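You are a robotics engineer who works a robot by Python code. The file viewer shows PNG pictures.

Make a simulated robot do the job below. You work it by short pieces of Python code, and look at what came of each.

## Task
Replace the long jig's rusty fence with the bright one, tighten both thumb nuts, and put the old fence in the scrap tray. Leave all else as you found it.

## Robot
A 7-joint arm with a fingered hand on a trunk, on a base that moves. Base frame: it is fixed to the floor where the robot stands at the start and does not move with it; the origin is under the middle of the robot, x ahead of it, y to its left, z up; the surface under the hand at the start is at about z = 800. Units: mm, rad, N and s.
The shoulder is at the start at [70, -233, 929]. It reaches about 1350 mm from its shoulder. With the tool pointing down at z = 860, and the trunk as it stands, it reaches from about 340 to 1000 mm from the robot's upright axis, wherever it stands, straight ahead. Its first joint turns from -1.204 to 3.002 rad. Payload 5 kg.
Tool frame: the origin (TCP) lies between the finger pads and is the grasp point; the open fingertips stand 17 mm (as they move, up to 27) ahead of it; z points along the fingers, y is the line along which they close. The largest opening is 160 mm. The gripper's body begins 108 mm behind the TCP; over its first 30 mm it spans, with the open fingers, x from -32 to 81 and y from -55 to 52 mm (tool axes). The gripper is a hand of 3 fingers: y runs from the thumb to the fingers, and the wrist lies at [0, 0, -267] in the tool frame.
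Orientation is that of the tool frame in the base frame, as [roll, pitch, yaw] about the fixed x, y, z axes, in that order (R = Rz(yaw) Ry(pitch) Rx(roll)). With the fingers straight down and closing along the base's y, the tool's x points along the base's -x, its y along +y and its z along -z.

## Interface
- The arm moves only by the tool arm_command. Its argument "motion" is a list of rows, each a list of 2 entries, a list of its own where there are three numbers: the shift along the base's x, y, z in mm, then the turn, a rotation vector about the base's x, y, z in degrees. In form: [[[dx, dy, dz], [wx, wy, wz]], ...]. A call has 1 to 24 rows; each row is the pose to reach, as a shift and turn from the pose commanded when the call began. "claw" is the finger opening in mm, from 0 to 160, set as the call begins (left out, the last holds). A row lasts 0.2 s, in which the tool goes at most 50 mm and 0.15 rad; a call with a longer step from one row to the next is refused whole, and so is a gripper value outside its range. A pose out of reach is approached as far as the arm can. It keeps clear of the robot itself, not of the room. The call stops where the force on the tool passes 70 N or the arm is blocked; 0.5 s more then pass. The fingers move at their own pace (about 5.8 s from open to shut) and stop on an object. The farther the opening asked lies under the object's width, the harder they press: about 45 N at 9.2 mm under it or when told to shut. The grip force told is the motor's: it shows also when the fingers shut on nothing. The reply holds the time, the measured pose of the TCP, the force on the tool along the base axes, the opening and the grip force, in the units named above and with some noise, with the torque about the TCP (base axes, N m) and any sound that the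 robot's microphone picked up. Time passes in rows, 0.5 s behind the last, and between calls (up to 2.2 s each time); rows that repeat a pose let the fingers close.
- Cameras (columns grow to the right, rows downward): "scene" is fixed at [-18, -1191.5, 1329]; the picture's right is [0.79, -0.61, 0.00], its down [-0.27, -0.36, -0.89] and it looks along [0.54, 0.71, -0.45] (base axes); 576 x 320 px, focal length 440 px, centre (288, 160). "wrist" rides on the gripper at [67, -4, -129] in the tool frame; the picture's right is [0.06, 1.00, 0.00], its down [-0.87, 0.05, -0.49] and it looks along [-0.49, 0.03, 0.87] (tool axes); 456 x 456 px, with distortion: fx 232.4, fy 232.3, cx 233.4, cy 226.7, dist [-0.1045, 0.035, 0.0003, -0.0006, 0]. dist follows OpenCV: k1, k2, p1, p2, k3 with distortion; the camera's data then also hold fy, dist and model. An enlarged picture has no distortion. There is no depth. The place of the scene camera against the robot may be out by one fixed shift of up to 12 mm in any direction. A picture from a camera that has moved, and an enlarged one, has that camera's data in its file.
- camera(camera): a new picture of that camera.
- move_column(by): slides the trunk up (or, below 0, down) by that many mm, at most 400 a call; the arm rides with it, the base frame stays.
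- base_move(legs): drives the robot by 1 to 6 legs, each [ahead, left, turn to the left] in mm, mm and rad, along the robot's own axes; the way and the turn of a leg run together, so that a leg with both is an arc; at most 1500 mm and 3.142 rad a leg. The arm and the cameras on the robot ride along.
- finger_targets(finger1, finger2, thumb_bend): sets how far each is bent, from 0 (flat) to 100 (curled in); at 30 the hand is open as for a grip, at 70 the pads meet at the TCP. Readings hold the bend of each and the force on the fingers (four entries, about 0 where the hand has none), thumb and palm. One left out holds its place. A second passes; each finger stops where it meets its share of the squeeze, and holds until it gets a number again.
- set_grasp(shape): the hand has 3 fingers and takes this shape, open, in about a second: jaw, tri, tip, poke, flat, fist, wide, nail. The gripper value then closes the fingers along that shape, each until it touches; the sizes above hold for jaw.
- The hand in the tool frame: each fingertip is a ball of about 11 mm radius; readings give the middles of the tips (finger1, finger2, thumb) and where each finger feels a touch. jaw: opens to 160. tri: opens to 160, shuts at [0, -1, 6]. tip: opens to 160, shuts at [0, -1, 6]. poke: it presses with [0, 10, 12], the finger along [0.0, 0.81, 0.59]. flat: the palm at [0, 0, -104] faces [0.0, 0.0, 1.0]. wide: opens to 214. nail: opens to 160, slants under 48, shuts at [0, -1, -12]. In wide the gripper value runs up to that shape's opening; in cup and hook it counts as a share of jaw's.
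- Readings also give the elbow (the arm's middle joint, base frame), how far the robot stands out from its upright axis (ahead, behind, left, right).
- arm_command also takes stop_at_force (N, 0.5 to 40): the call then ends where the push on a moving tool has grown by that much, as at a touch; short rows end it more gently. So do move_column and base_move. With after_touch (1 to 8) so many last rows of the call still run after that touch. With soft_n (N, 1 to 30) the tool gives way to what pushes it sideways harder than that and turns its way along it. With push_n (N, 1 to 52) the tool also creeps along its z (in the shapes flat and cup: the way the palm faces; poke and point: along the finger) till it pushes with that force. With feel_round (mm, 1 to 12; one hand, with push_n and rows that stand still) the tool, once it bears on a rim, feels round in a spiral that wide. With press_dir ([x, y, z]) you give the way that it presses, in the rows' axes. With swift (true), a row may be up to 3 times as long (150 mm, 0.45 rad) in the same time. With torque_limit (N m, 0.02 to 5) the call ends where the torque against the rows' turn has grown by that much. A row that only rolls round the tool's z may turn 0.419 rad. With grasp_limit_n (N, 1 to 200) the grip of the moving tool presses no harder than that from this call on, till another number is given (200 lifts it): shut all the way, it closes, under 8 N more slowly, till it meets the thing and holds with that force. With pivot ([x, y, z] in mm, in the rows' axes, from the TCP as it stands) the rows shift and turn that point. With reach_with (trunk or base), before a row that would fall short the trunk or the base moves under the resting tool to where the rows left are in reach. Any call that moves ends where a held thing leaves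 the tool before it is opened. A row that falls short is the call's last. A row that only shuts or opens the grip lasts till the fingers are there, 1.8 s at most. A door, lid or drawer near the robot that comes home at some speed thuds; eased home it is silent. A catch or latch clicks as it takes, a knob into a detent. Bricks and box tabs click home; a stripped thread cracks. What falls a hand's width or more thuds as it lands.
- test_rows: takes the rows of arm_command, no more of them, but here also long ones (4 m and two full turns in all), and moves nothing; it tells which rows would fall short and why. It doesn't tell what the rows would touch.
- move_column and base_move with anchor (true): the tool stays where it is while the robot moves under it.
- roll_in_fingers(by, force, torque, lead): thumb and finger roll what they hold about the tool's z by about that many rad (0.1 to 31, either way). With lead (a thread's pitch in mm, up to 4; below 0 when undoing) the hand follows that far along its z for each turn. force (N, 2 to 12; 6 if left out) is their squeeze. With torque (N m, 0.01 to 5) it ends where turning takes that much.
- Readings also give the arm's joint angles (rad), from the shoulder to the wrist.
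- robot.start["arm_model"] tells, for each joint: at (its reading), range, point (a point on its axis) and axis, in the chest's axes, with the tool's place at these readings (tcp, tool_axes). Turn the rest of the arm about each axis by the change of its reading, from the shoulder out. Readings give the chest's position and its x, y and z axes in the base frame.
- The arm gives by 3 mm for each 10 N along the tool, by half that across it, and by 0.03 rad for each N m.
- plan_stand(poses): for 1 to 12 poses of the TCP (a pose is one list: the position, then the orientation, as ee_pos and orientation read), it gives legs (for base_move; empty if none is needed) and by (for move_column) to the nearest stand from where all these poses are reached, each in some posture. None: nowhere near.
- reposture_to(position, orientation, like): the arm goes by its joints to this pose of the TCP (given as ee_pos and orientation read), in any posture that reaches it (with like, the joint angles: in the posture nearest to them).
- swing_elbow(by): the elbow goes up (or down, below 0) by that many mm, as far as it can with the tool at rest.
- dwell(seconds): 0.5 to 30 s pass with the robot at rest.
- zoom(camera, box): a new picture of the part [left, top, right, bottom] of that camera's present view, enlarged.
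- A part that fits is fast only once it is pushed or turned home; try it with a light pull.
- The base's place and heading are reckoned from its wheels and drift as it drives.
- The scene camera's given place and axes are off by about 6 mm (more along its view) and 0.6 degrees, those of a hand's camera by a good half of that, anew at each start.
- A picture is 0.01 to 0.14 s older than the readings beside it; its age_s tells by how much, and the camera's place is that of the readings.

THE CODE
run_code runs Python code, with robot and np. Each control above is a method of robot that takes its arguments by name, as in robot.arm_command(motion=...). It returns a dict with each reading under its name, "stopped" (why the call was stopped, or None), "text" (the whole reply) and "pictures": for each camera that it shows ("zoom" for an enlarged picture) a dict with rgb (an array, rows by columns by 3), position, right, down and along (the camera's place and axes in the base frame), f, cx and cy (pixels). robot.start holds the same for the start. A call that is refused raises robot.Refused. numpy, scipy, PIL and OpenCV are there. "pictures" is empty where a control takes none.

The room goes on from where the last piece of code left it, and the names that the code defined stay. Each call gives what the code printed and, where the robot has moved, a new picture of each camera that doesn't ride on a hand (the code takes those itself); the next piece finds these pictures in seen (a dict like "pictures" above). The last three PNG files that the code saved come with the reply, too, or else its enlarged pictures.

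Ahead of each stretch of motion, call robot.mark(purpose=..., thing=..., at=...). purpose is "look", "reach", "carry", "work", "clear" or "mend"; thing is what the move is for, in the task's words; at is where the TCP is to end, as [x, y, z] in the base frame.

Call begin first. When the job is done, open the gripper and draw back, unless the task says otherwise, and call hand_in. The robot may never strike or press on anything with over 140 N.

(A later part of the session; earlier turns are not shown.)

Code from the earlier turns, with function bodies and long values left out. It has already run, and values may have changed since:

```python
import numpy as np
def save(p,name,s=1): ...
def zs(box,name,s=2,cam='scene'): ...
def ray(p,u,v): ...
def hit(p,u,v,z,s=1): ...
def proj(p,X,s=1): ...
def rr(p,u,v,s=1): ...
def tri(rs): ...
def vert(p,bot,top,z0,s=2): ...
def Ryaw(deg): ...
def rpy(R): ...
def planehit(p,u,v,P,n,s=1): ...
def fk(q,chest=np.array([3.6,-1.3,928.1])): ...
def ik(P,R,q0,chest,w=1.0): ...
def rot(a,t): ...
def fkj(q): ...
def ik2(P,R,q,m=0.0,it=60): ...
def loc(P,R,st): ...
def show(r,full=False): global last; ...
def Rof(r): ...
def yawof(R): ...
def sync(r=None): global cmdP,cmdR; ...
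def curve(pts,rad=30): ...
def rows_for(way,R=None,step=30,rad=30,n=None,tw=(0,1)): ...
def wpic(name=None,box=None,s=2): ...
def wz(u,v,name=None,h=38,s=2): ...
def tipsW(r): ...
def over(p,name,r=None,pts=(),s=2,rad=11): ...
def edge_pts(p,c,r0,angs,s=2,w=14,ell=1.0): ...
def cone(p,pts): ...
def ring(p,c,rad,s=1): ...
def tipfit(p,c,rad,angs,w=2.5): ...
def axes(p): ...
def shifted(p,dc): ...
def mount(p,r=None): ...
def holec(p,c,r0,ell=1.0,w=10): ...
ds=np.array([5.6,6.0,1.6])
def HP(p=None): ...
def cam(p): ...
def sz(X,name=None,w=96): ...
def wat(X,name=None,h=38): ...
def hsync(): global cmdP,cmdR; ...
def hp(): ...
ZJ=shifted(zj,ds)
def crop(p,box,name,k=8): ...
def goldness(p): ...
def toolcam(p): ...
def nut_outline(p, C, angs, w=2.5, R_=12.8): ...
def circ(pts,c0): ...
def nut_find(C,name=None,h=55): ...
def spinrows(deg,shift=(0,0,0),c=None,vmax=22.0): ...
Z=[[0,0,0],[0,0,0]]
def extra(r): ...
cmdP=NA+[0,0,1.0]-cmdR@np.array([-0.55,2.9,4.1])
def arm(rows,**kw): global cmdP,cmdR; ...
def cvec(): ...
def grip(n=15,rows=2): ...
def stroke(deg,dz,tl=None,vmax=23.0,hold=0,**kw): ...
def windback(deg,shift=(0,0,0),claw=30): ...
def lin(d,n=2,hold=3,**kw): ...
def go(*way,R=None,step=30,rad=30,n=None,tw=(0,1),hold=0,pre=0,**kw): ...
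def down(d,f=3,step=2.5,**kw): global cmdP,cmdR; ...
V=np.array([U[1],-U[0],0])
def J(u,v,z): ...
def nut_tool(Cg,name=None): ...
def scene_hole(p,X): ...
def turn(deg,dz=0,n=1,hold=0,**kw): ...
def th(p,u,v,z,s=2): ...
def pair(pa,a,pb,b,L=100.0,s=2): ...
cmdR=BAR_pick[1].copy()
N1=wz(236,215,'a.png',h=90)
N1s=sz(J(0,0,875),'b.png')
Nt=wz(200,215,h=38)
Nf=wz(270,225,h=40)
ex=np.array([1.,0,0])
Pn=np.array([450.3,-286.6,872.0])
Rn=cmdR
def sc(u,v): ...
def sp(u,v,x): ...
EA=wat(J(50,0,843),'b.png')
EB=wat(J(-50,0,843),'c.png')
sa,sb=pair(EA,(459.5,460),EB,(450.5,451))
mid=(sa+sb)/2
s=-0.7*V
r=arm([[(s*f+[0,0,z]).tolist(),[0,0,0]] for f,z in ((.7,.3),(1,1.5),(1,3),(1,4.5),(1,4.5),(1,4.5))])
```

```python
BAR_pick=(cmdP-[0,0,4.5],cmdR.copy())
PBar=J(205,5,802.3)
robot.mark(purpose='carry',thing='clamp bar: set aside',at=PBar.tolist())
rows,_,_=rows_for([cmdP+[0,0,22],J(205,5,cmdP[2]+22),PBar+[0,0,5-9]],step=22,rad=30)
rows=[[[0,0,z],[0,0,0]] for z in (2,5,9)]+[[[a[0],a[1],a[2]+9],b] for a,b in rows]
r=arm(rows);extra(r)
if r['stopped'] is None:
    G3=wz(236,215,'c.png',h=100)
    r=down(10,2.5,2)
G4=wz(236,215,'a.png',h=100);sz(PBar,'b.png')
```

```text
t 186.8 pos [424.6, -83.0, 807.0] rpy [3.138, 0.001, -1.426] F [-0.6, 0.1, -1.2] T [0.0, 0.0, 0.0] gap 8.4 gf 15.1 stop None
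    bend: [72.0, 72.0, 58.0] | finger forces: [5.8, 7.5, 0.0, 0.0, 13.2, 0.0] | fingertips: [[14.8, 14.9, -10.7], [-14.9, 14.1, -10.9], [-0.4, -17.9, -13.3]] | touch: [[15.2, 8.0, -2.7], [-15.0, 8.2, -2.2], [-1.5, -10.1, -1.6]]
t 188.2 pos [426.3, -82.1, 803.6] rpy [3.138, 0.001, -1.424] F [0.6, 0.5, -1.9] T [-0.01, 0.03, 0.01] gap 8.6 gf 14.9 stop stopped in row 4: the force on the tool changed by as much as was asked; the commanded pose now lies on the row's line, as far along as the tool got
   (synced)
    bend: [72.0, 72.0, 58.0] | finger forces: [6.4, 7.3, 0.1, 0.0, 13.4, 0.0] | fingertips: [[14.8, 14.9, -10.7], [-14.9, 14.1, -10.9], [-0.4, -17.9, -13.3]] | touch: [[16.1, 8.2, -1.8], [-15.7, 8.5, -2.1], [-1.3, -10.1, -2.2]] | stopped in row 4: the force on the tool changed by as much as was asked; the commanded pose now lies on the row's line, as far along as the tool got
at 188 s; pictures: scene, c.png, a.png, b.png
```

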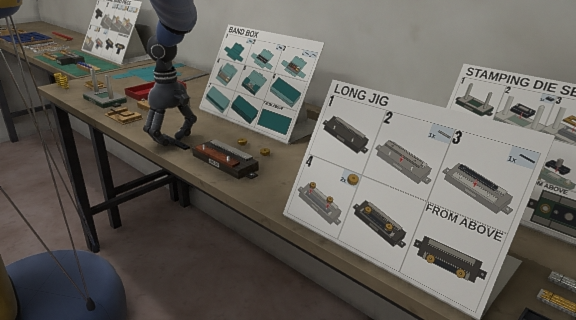

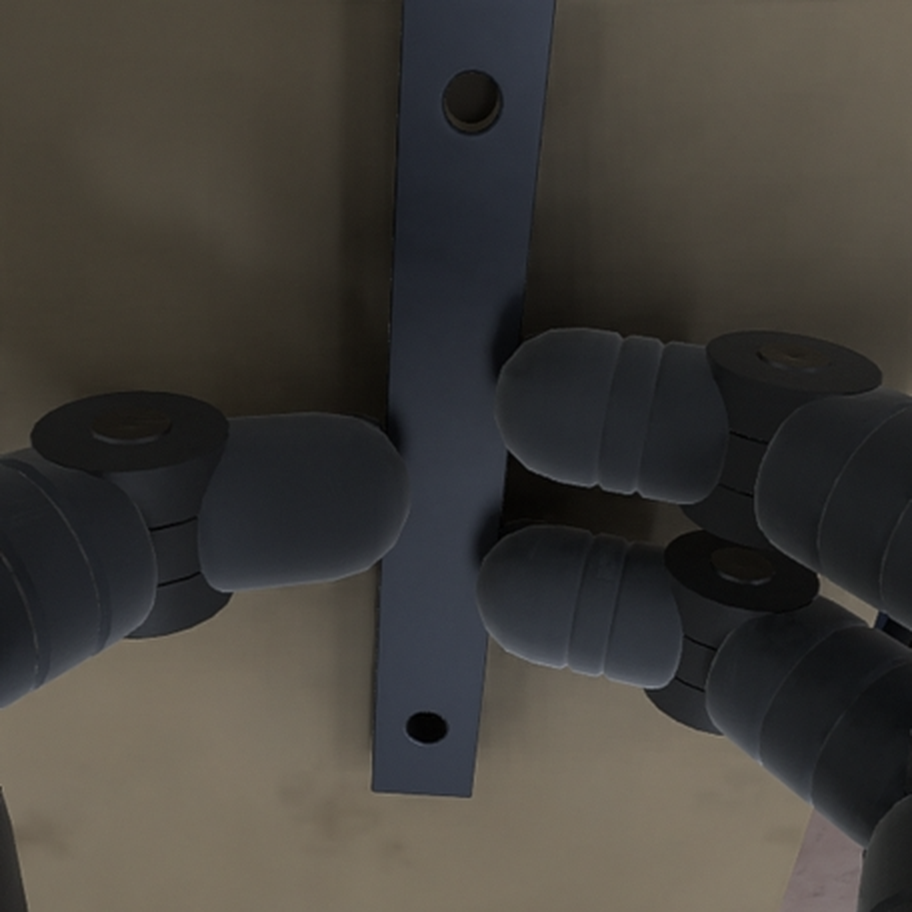

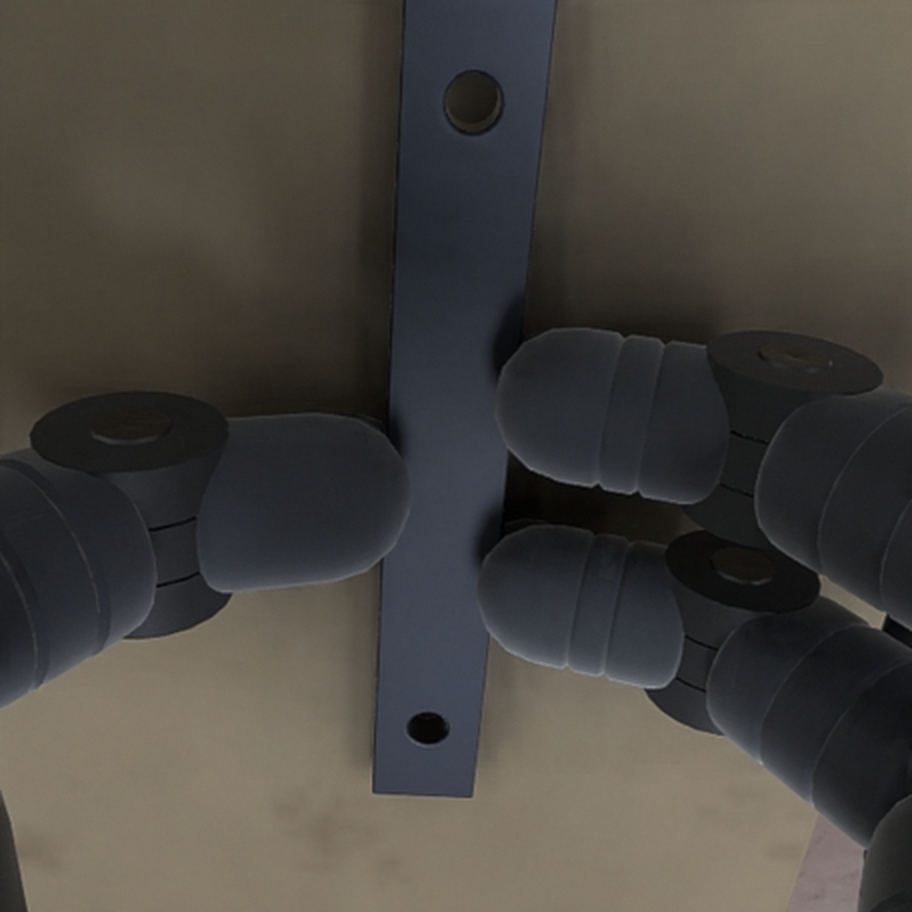

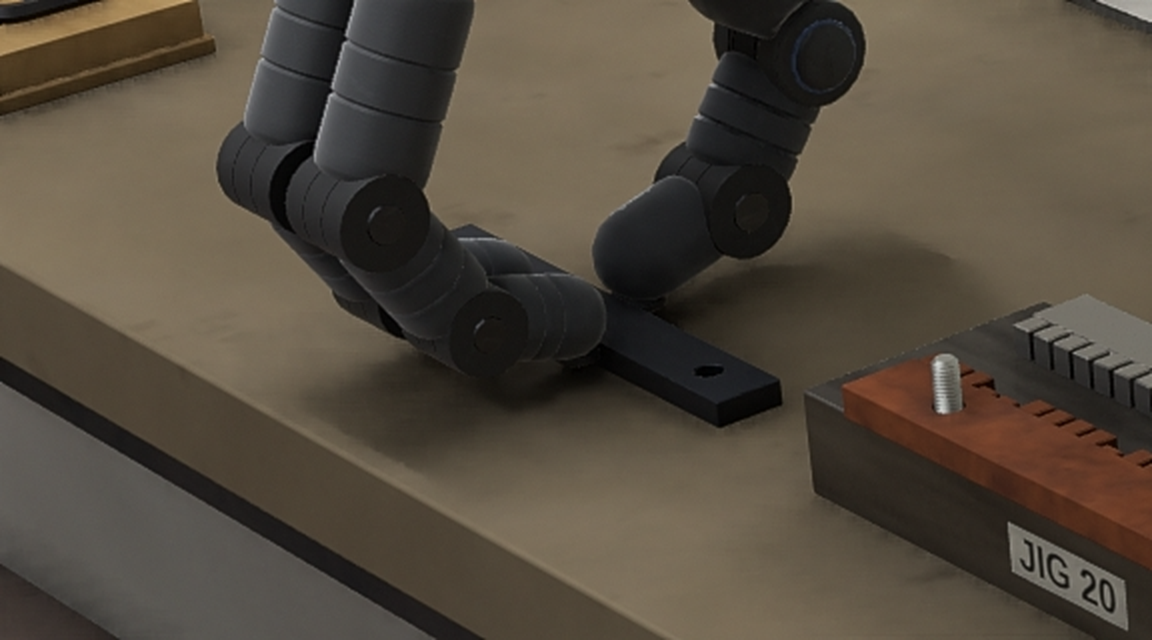

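```python
BAR_set=(cmdP.copy(),cmdR.copy())
robot.mark(purpose='clear',thing='clamp bar',at=(cmdP+[0,0,15]).tolist())
r=arm([Z,[[0,0,2],[0,0,0]],[[0,0,7],[0,0,0]],[[0,0,15],[0,0,0]]],claw=25)
G5=wz(236,205,h=100);G5pose=(cmdP.copy(),cmdR.copy())
robot.mark(purpose='reach',thing='rusty fence',at=J(0,2,830).tolist())
r=go(J(205,5,872),J(0,1.8,872),J(0,1.8,843),step=30,rad=35)
EA=wat(J(50,0,843),'b.png');EB=wat(J(-50,0,843),'c.png');F0=wz(236,210,'a.png',h=100)
```

```text
t 190.2 pos [425.9, -83.1, 819.1] rpy [3.139, 0.001, -1.424] F [0.5, 0.2, 0.0] T [0.06, -0.05, 0.01] gap 24.0 gf 0.2 stop None
t 193.3 pos [452.2, -284.8, 842.1] rpy [3.138, 0.001, -1.424] F [0.0, -0.5, -0.2] T [0.05, -0.02, -0.02] gap 24.0 gf 0.0 stop None
at 193 s; pictures: scene, b.png, c.png, a.png
```

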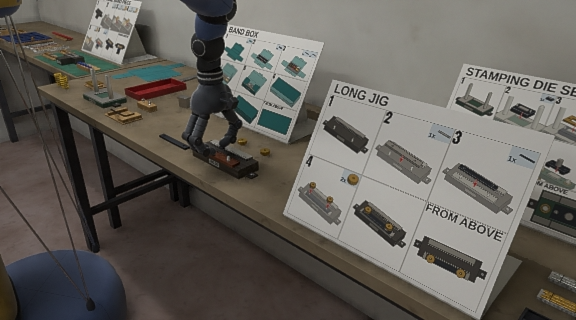

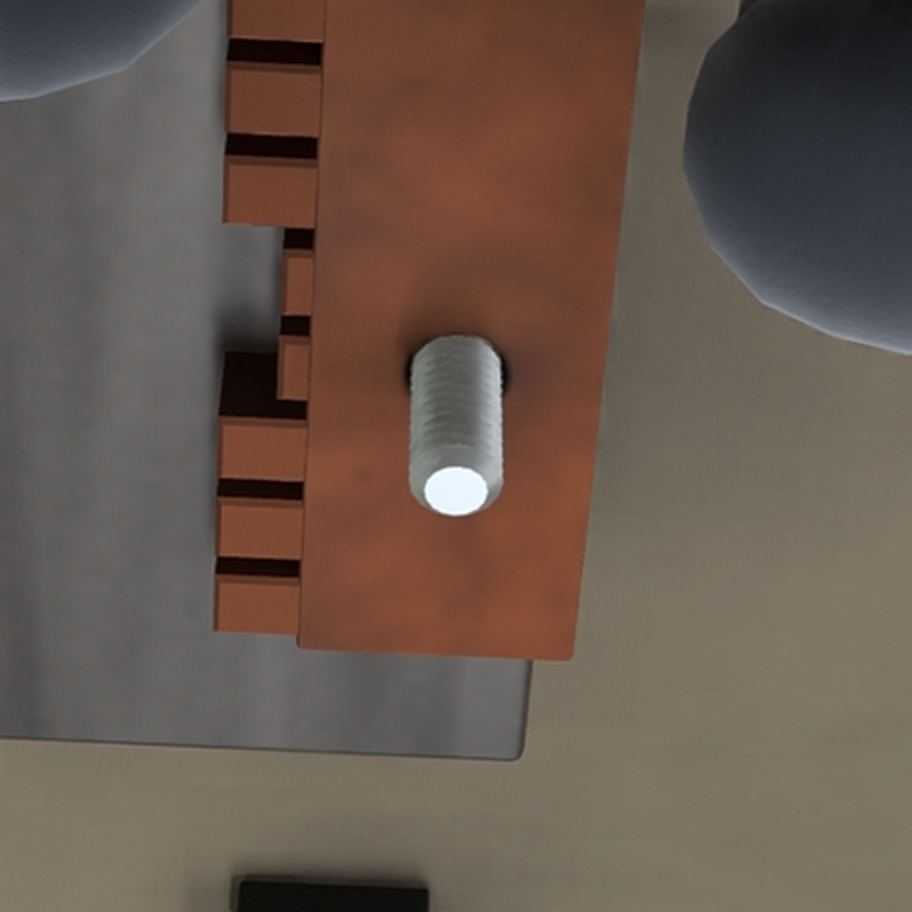

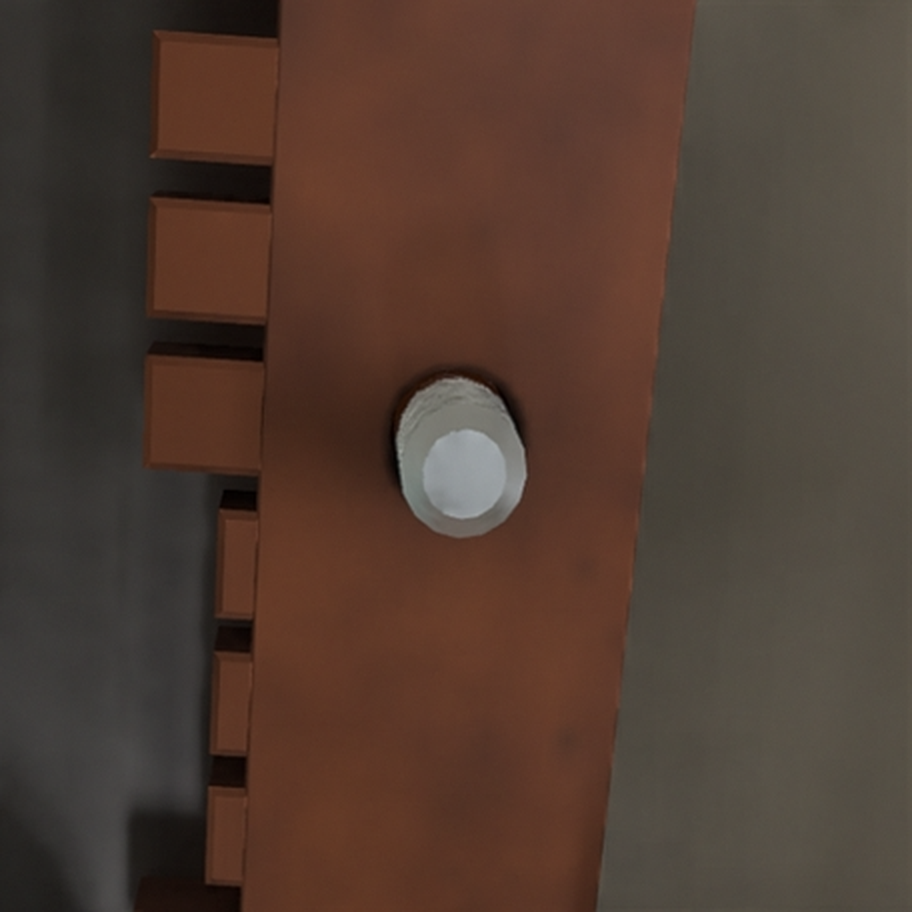

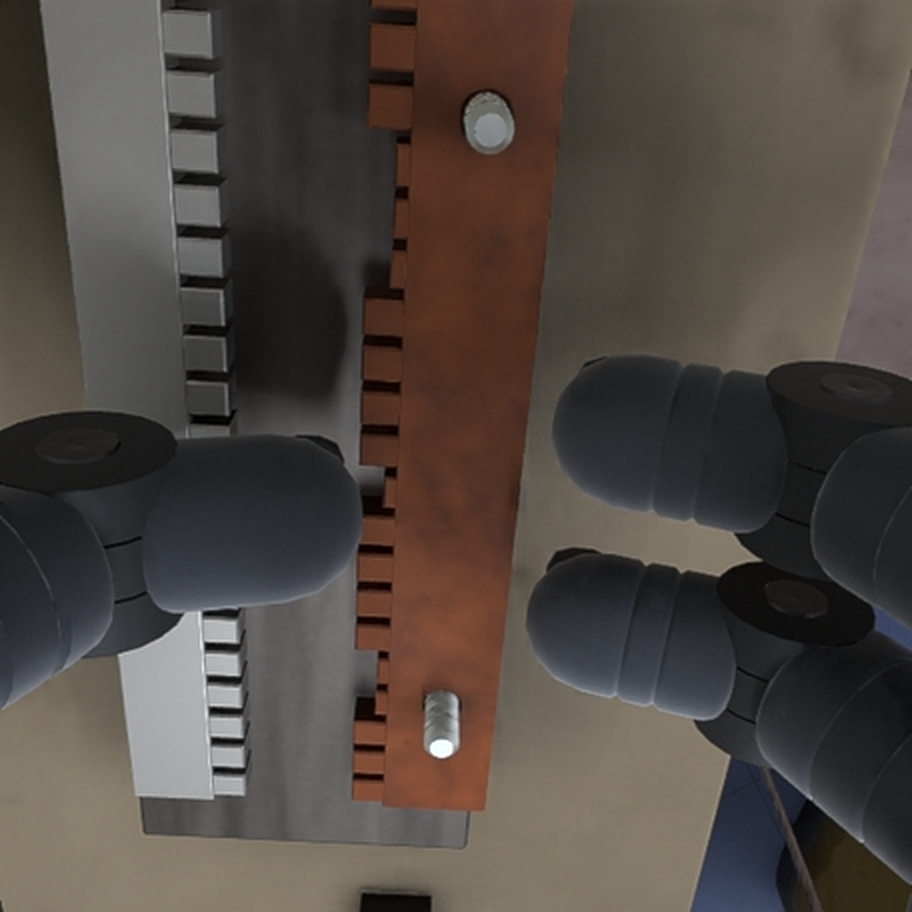

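```python
sa,sb=pair(EA,(456,491),EB,(464,474));print('studs',np.round(sa,2).tolist(),np.round(sb,2).tolist())
ha,hb=pair(EA,(457,375),EB,(454,440));print('holes',np.round(ha,2).tolist(),np.round(hb,2).tolist())
zf=sa[2]+10.5
print('hole dia',th(EA,406,375,zf)-th(EA,508,375,zf),'stud',th(EA,410,480,sa[2]+1)-th(EA,503,480,sa[2]+1),'tip',th(EA,425,491,sa[2])-th(EA,487,491,sa[2]))
print('edges',th(EA,574,659,zf),th(EA,214,630,zf),th(EB,659,340,zf),th(EB,144,400,zf))
print('teeth',[th(F0,361,v,zf) for v in (290,330,425,465,514,545)],'jaw',th(F0,230,400,zf))
print('bar on bench');save(G5,'a.png',2)
```

```text
studs [-49.76, 1.64, -2.16] [50.24, 1.53, -2.16]
holes [-49.7, 1.68, 9.33] [50.3, 1.46, 9.33]
hole dia [-0.4 -6.8  0. ] stud [-0.4 -5.9  0. ] tip [-0.2 -3.9  0. ]
edges [-74.1  11.6   8.3] [-72.9 -14.2   8.3] [55.7 11.3  8.3] [ 51.3 -14.4   8.3]
teeth [array([ 26.2, -14.7,   8.3]), array([ 20.2, -14.5,   8.3]), array([  5.1, -14.2,   8.3]), array([ -1.7, -14.1,   8.3]), array([-10.5, -13.9,   8.3]), array([-16.3, -13.7,   8.3])] jaw [  8.  -34.2   8.3]
bar on bench
at 193 s; pictures: a.png
```

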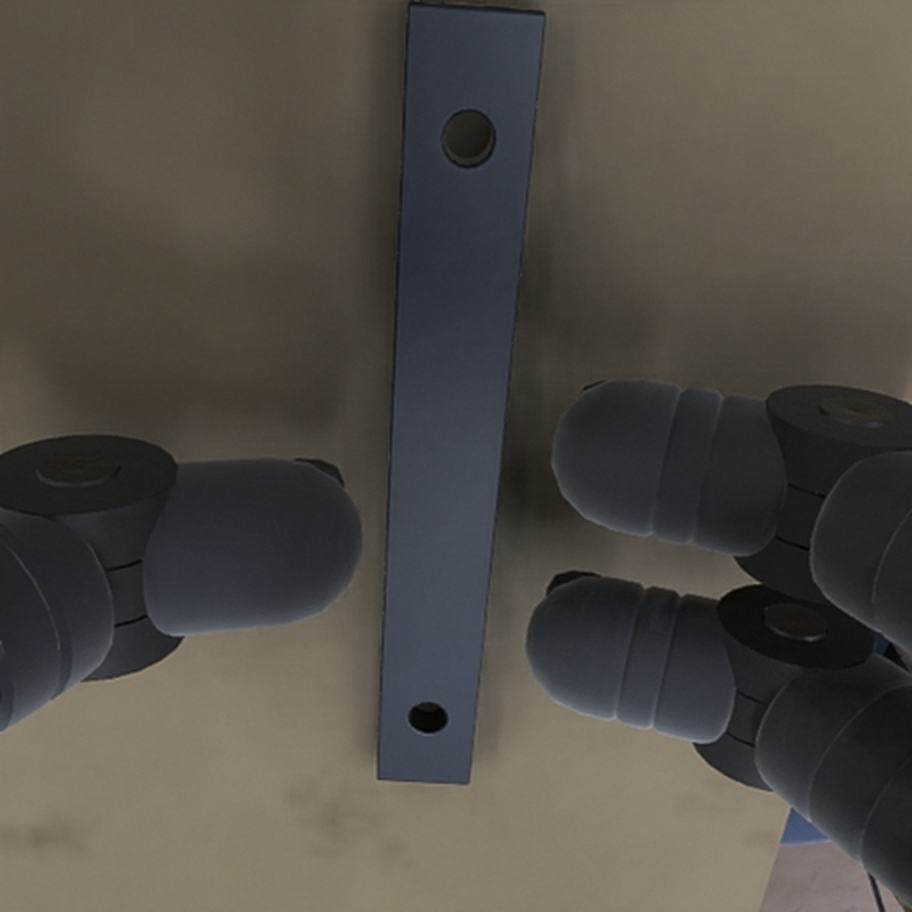

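```python
r=go(cmdP+cmdR@np.array([1.5,-0.6,13.6]),n=4,hold=2)
G0=wz(236,215,'c.png',h=70)
if abs(r['force'][2])<3:
    r=grip(18,3)
G1=wz(236,215,'a.png',h=100);sz(J(0,0,845),'b.png')
```

```text
t 194.7 pos [453.7, -286.8, 829.5] rpy [3.139, 0.001, -1.424] F [-0.6, 0.3, 2.9] T [0.0, -0.11, 0.02] gap 24.5 gf 0.0 stop None
    mean force: [-0.21, 0.21, 2.58] | bend: [69.0, 70.0, 54.0] | finger forces: [0.0, 0.0, 0.0, 0.0, 2.8, 0.0] | fingertips: [[14.6, 23.4, -11.3], [-15.5, 23.3, -11.6], [-0.3, -23.8, -14.7]] | touch: [-, -, [-0.1, -33.7, -3.4]]
t 196.2 pos [453.4, -287.0, 829.5] rpy [3.138, 0.001, -1.424] F [-1.8, 0.2, 2.5] T [0.02, -0.02, 0.0] gap 17.8 gf 17.4 stop None
    mean force: [-1.11, -0.21, 2.97] | bend: [71.0, 71.0, 56.0] | finger forces: [6.4, 6.6, 0.1, 0.0, 11.6, 0.0] | fingertips: [[14.8, 18.8, -11.9], [-14.8, 19.0, -12.4], [0.2, -21.5, -13.2]] | touch: [[15.2, 11.9, -3.2], [-15.7, 12.5, -3.2], [1.2, -14.2, -1.4]]
at 196 s; pictures: scene, c.png, a.png, b.png
```

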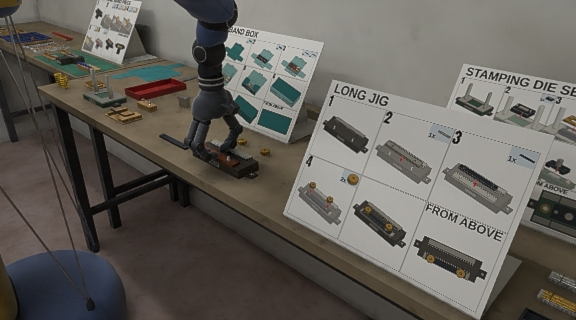

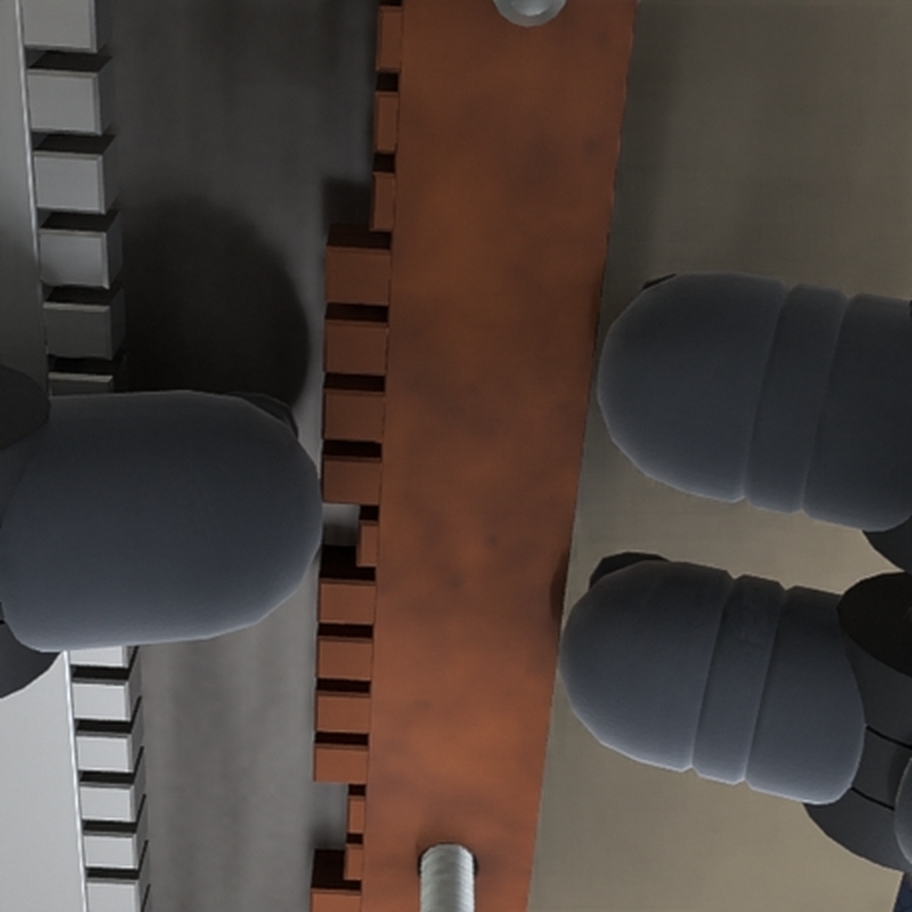

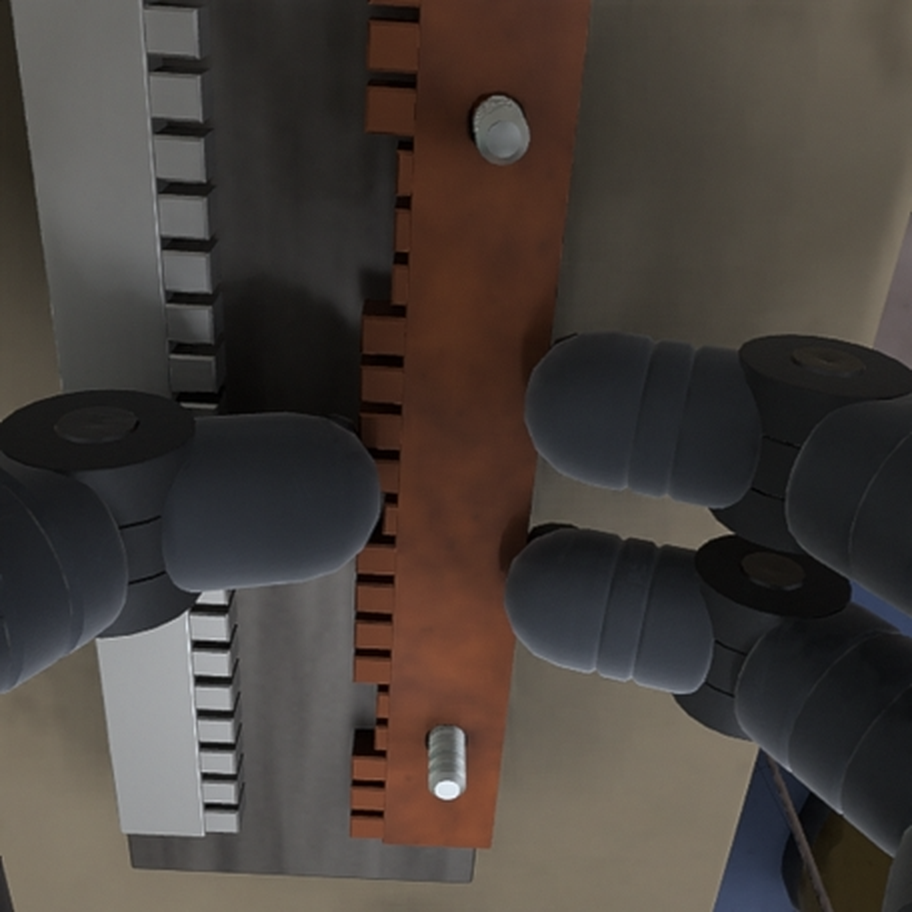

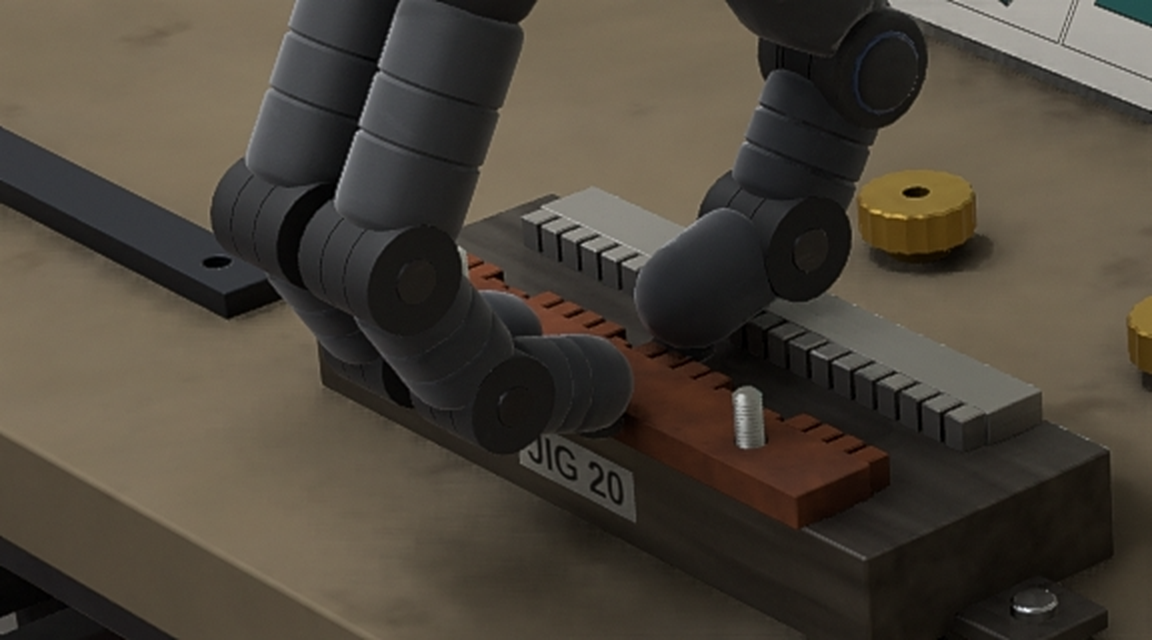

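```python
POld=J(215,112,803.5)
robot.mark(purpose='carry',thing='rusty fence: take off and lay aside',at=POld.tolist())
s=-0.55*V
r=arm([[(s*f+[0,0,z]).tolist(),[0,0,0]] for f,z in ((.7,.5),(1,2),(1,4),(1,6),(1,8),(1,8),(1,8))]);extra(r)
G2=wz(236,215,'a.png',h=100);sz(J(0,0,845),'b.png')
```

```text
t 198.1 pos [452.5, -287.2, 836.1] rpy [3.138, 0.001, -1.424] F [-0.4, 0.1, -2.5] T [0.02, -0.02, 0.02] gap 16.3 gf 18.0 stop None
    mean force: [0.11, -0.02, -2.42] | bend: [71.0, 71.0, 56.0] | finger forces: [7.0, 6.9, 0.1, 0.1, 13.7, 0.1] | fingertips: [[14.8, 18.8, -11.9], [-14.8, 19.0, -12.4], [-0.1, -22.6, -12.2]] | touch: [[14.9, 12.0, -2.5], [-16.2, 11.8, -2.3], [0.9, -13.8, -1.7]]
at 198 s; pictures: scene, a.png, b.png
```

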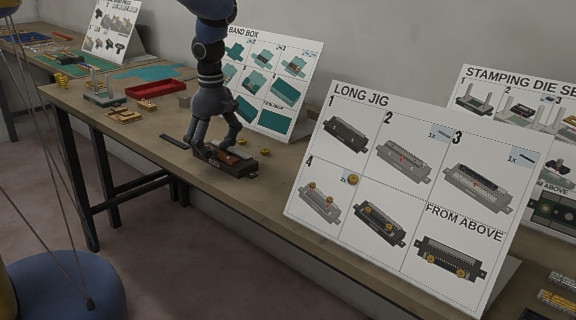

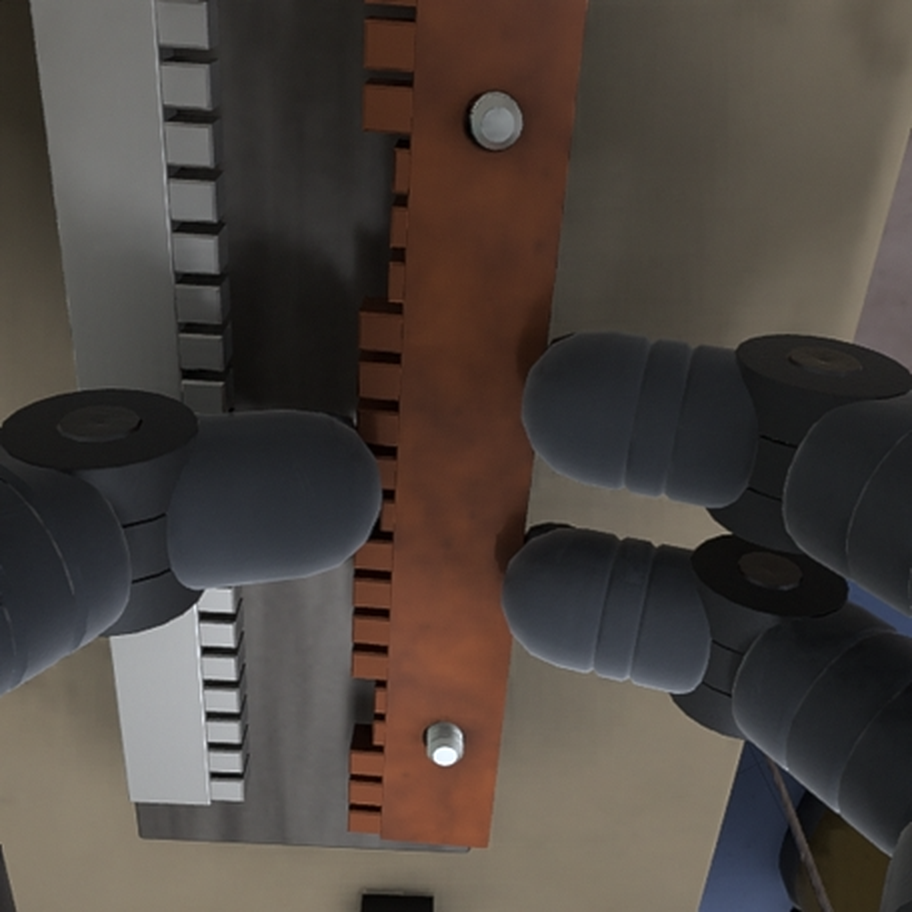

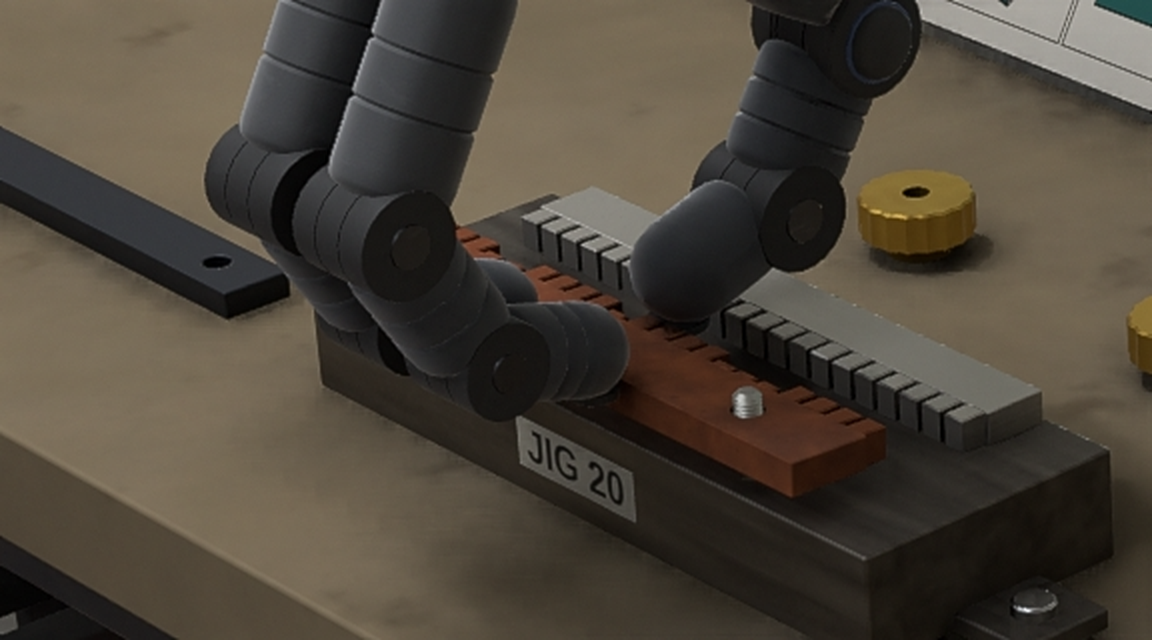

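```python
FEN_pick=(cmdP-[0,0,8],cmdR.copy())
rows,_,_=rows_for([cmdP+[0,0,20],J(215,112,cmdP[2]+20),POld+[0,0,5-13]],step=22,rad=30)
rows=[[[0,0,z],[0,0,0]] for z in (2,5,9,13)]+[[[a[0],a[1],a[2]+13],b] for a,b in rows]
r=arm(rows);extra(r)
if r['stopped'] is None:
    r=down(10,3.5,2)
G4=wz(236,215,'a.png',h=130);sz(POld,'b.png')
```

```text
t 202.9 pos [530.1, -56.8, 807.8] rpy [3.136, 0.001, -1.424] F [-0.6, 0.3, -2.6] T [0.02, -0.02, -0.01] gap 16.4 gf 17.6 stop None
    bend: [71.0, 71.0, 56.0] | finger forces: [6.7, 7.8, 0.0, 0.0, 14.3, 0.0] | fingertips: [[14.7, 18.8, -11.2], [-15.6, 19.7, -10.3], [0.1, -21.0, -13.1]] | touch: [[15.0, 13.7, -1.8], [-14.6, 12.9, -2.1], [-0.9, -13.1, -2.3]]
t 204.2 pos [530.4, -56.2, 803.9] rpy [3.138, -0.001, -1.424] F [-0.5, 0.4, -2.5] T [-0.03, -0.01, 0.0] gap 16.4 gf 17.7 stop stopped in row 4: the force on the tool changed by as much as was asked; the commanded pose now lies on the row's line, as far along as the tool got
   (synced)
    bend: [71.0, 71.0, 56.0] | finger forces: [7.4, 7.4, 0.1, 0.0, 14.1, 0.1] | fingertips: [[14.7, 18.8, -11.2], [-15.6, 19.7, -10.3], [0.1, -21.0, -13.1]] | touch: [[14.8, 13.1, -1.5], [-15.4, 13.5, -1.5], [-0.9, -12.4, -2.3]] | stopped in row 4: the force on the tool changed by as much as was asked; the commanded pose now lies on the row's line, as far along as the tool got
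at 204 s; pictures: scene, a.png, b.png
```

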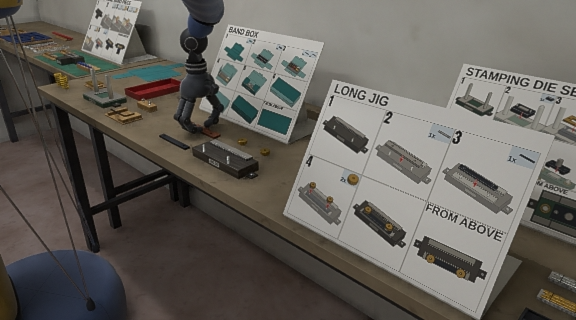

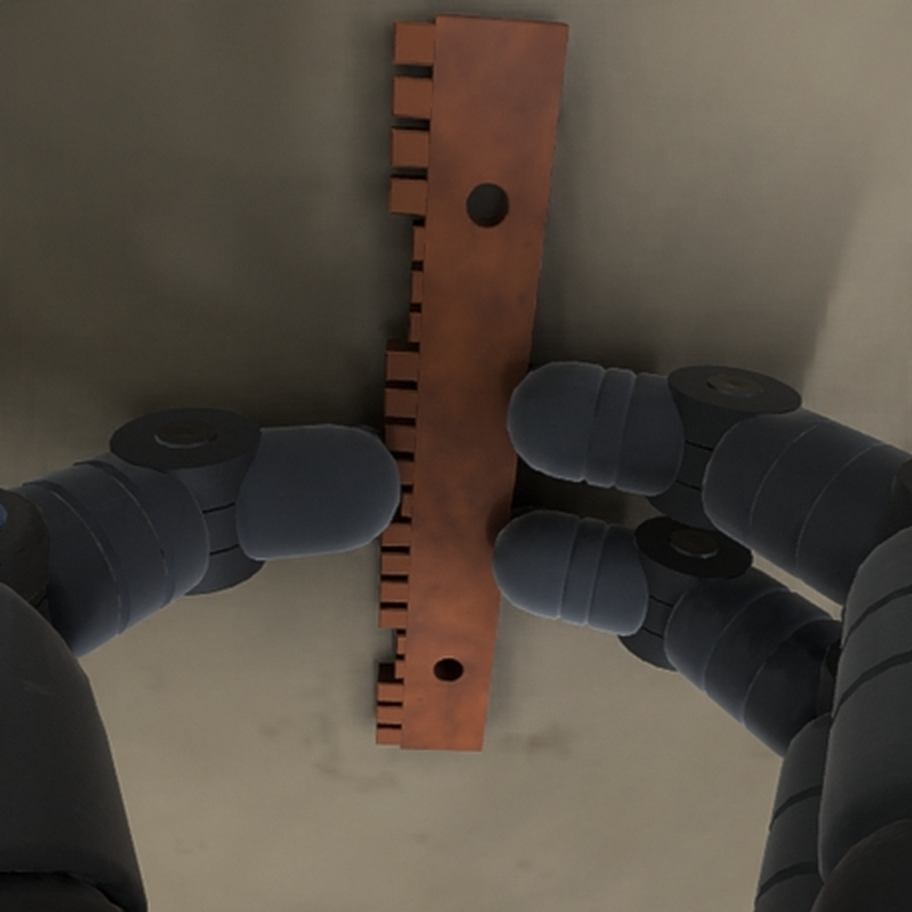

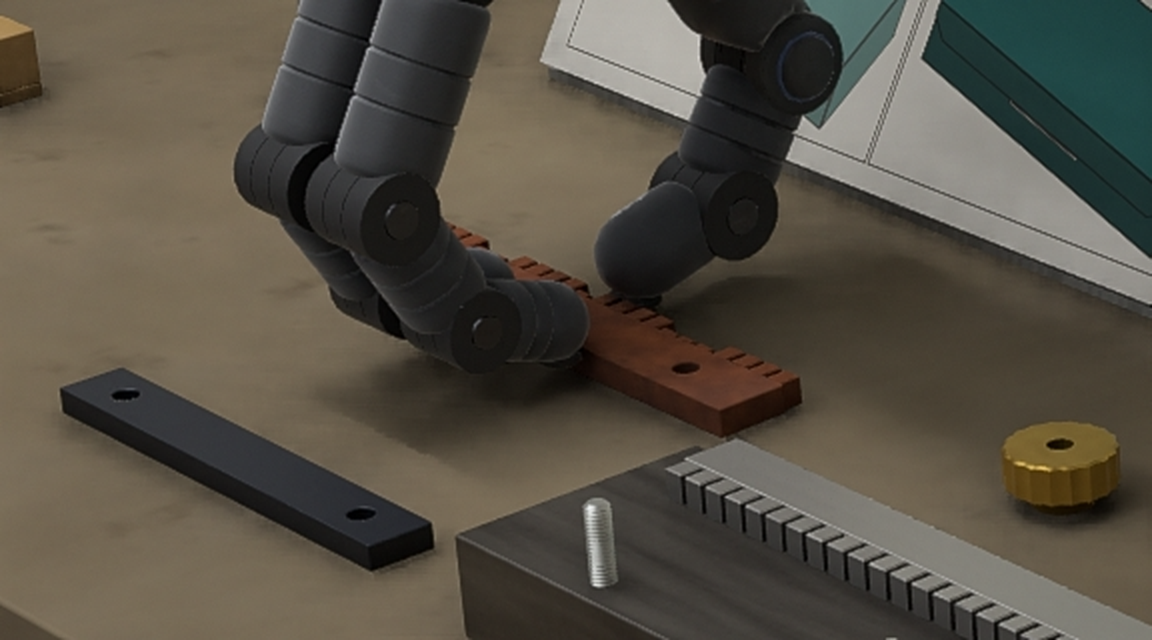

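```python
OLD_set=(cmdP.copy(),cmdR.copy())
ZF=shifted(zf,ds)
for z in (808,815): 
    a,b=hit(ZF,407,325,z,2),hit(ZF,624,261.5,z,2);print(z,a,b,np.linalg.norm(a-b),np.degrees(np.arctan2(*(b-a)[[1,0]])),'wall',hit(ZF,728,254,z-7,2),hit(ZF,440,164,z-7,2))
robot.mark(purpose='clear',thing='rusty fence',at=(cmdP+[0,0,15]).tolist())
r=arm([Z,[[0,0,2],[0,0,0]],[[0,0,7],[0,0,0]],[[0,0,15],[0,0,0]]],claw=31)
G6=wz(236,205,h=110);G6pose=(cmdP.copy(),cmdR.copy())
robot.mark(purpose='reach',thing='bright fence',at=[768,482,804])
way=[cmdP+[0,10,80],[535,290,900],[765,480,895],[766,481,862]]
rows,_,_=rows_for(way,Ryaw(15),step=42,rad=110,tw=(0.15,0.95))
print(len(rows),robot.test_rows(motion=rows)['text'])
r=arm(rows);print(r['joint angles'])
WF=cam(wpic('a.png'));sz([766,481,830],'b.png',w=110)
```

```text
Traceback (most recent call last):
  File "code53", line 2, in <module>
    ZF=shifted(zf,ds)
  File "code15", line 16, in shifted
    def shifted(p,dc): q=dict(p);q['position']=np.array(p['position'])+axes(p)@dc;return q
                         ~~~~^^^
TypeError: 'numpy.float64' object is not iterable
at 204 s; pictures: none, as the robot has not moved
```

```python
ZF=dict(ZJ);ZF.update(cx=828.0,cy=649.0)
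for z in (808,815): 
    a,b=hit(ZF,407,325,z,2),hit(ZF,624,261.5,z,2);print(z,a,b,np.linalg.norm(a-b),np.degrees(np.arctan2(*(b-a)[[1,0]])),'wall',hit(ZF,728,254,z-7,2),hit(ZF,440,164,z-7,2))
way=[cmdP+[0,10,95],[535,290,900],[765,480,895],[766,481,862]]
rows,_,_=rows_for(way,Ryaw(15),step=42,rad=110,tw=(0.15,0.95))
t=robot.test_rows(motion=rows)['text'];print(len(rows),t)
if t.startswith('every'):
    robot.mark(purpose='clear',thing='rusty fence',at=(cmdP+[0,0,15]).tolist())
    r=arm([Z,[[0,0,2],[0,0,0]],[[0,0,7],[0,0,0]],[[0,0,15],[0,0,0]]],claw=31)
    G6=wz(236,205,h=110);G6pose=(cmdP.copy(),cmdR.copy())
    robot.mark(purpose='reach',thing='bright fence',at=[768,482,804])
    rows,_,_=rows_for(way,Ryaw(15),step=42,rad=110,tw=(0.15,0.95))
    r=arm(rows);print(r['joint angles'])
    WF=cam(wpic('a.png'));sz([766,481,830],'b.png',w=110)
```

```text
808 [723.3 474.8 808. ] [820.3 501.6 808. ] 100.63468899876 15.439640852238817 wall [866.5 510.6 801. ] [840.1 692.3 801. ]
815 [713.3 452.1 815. ] [809.  478.5 815. ] 99.26662453578496 15.439640852238966 wall [854.7 487.8 808. ] [828.6 667.  808. ]
24 every row is in reach
fingertips at the last pose, as now bent (base frame): [[748.0, 495.0, 873.0], [777.0, 503.0, 873.0], [773.0, 460.0, 875.0]]
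t 206.2 pos [529.7, -55.5, 819.7] rpy [3.139, 0.001, -1.424] F [0.5, -0.5, -0.1] T [0.01, -0.02, 0.0] gap 30.7 gf 0.0 stop None
t 211.3 pos [767.5, 481.0, 862.7] rpy [3.138, -0.003, -2.867] F [-0.4, -0.6, -0.4] T [0.01, 0.0, 0.01] gap 30.7 gf 0.0 stop None
[1.386, -0.021, -1.881, 1.227, -1.22, -0.073, 0.984]
at 211 s; pictures: scene, a.png, b.png
```

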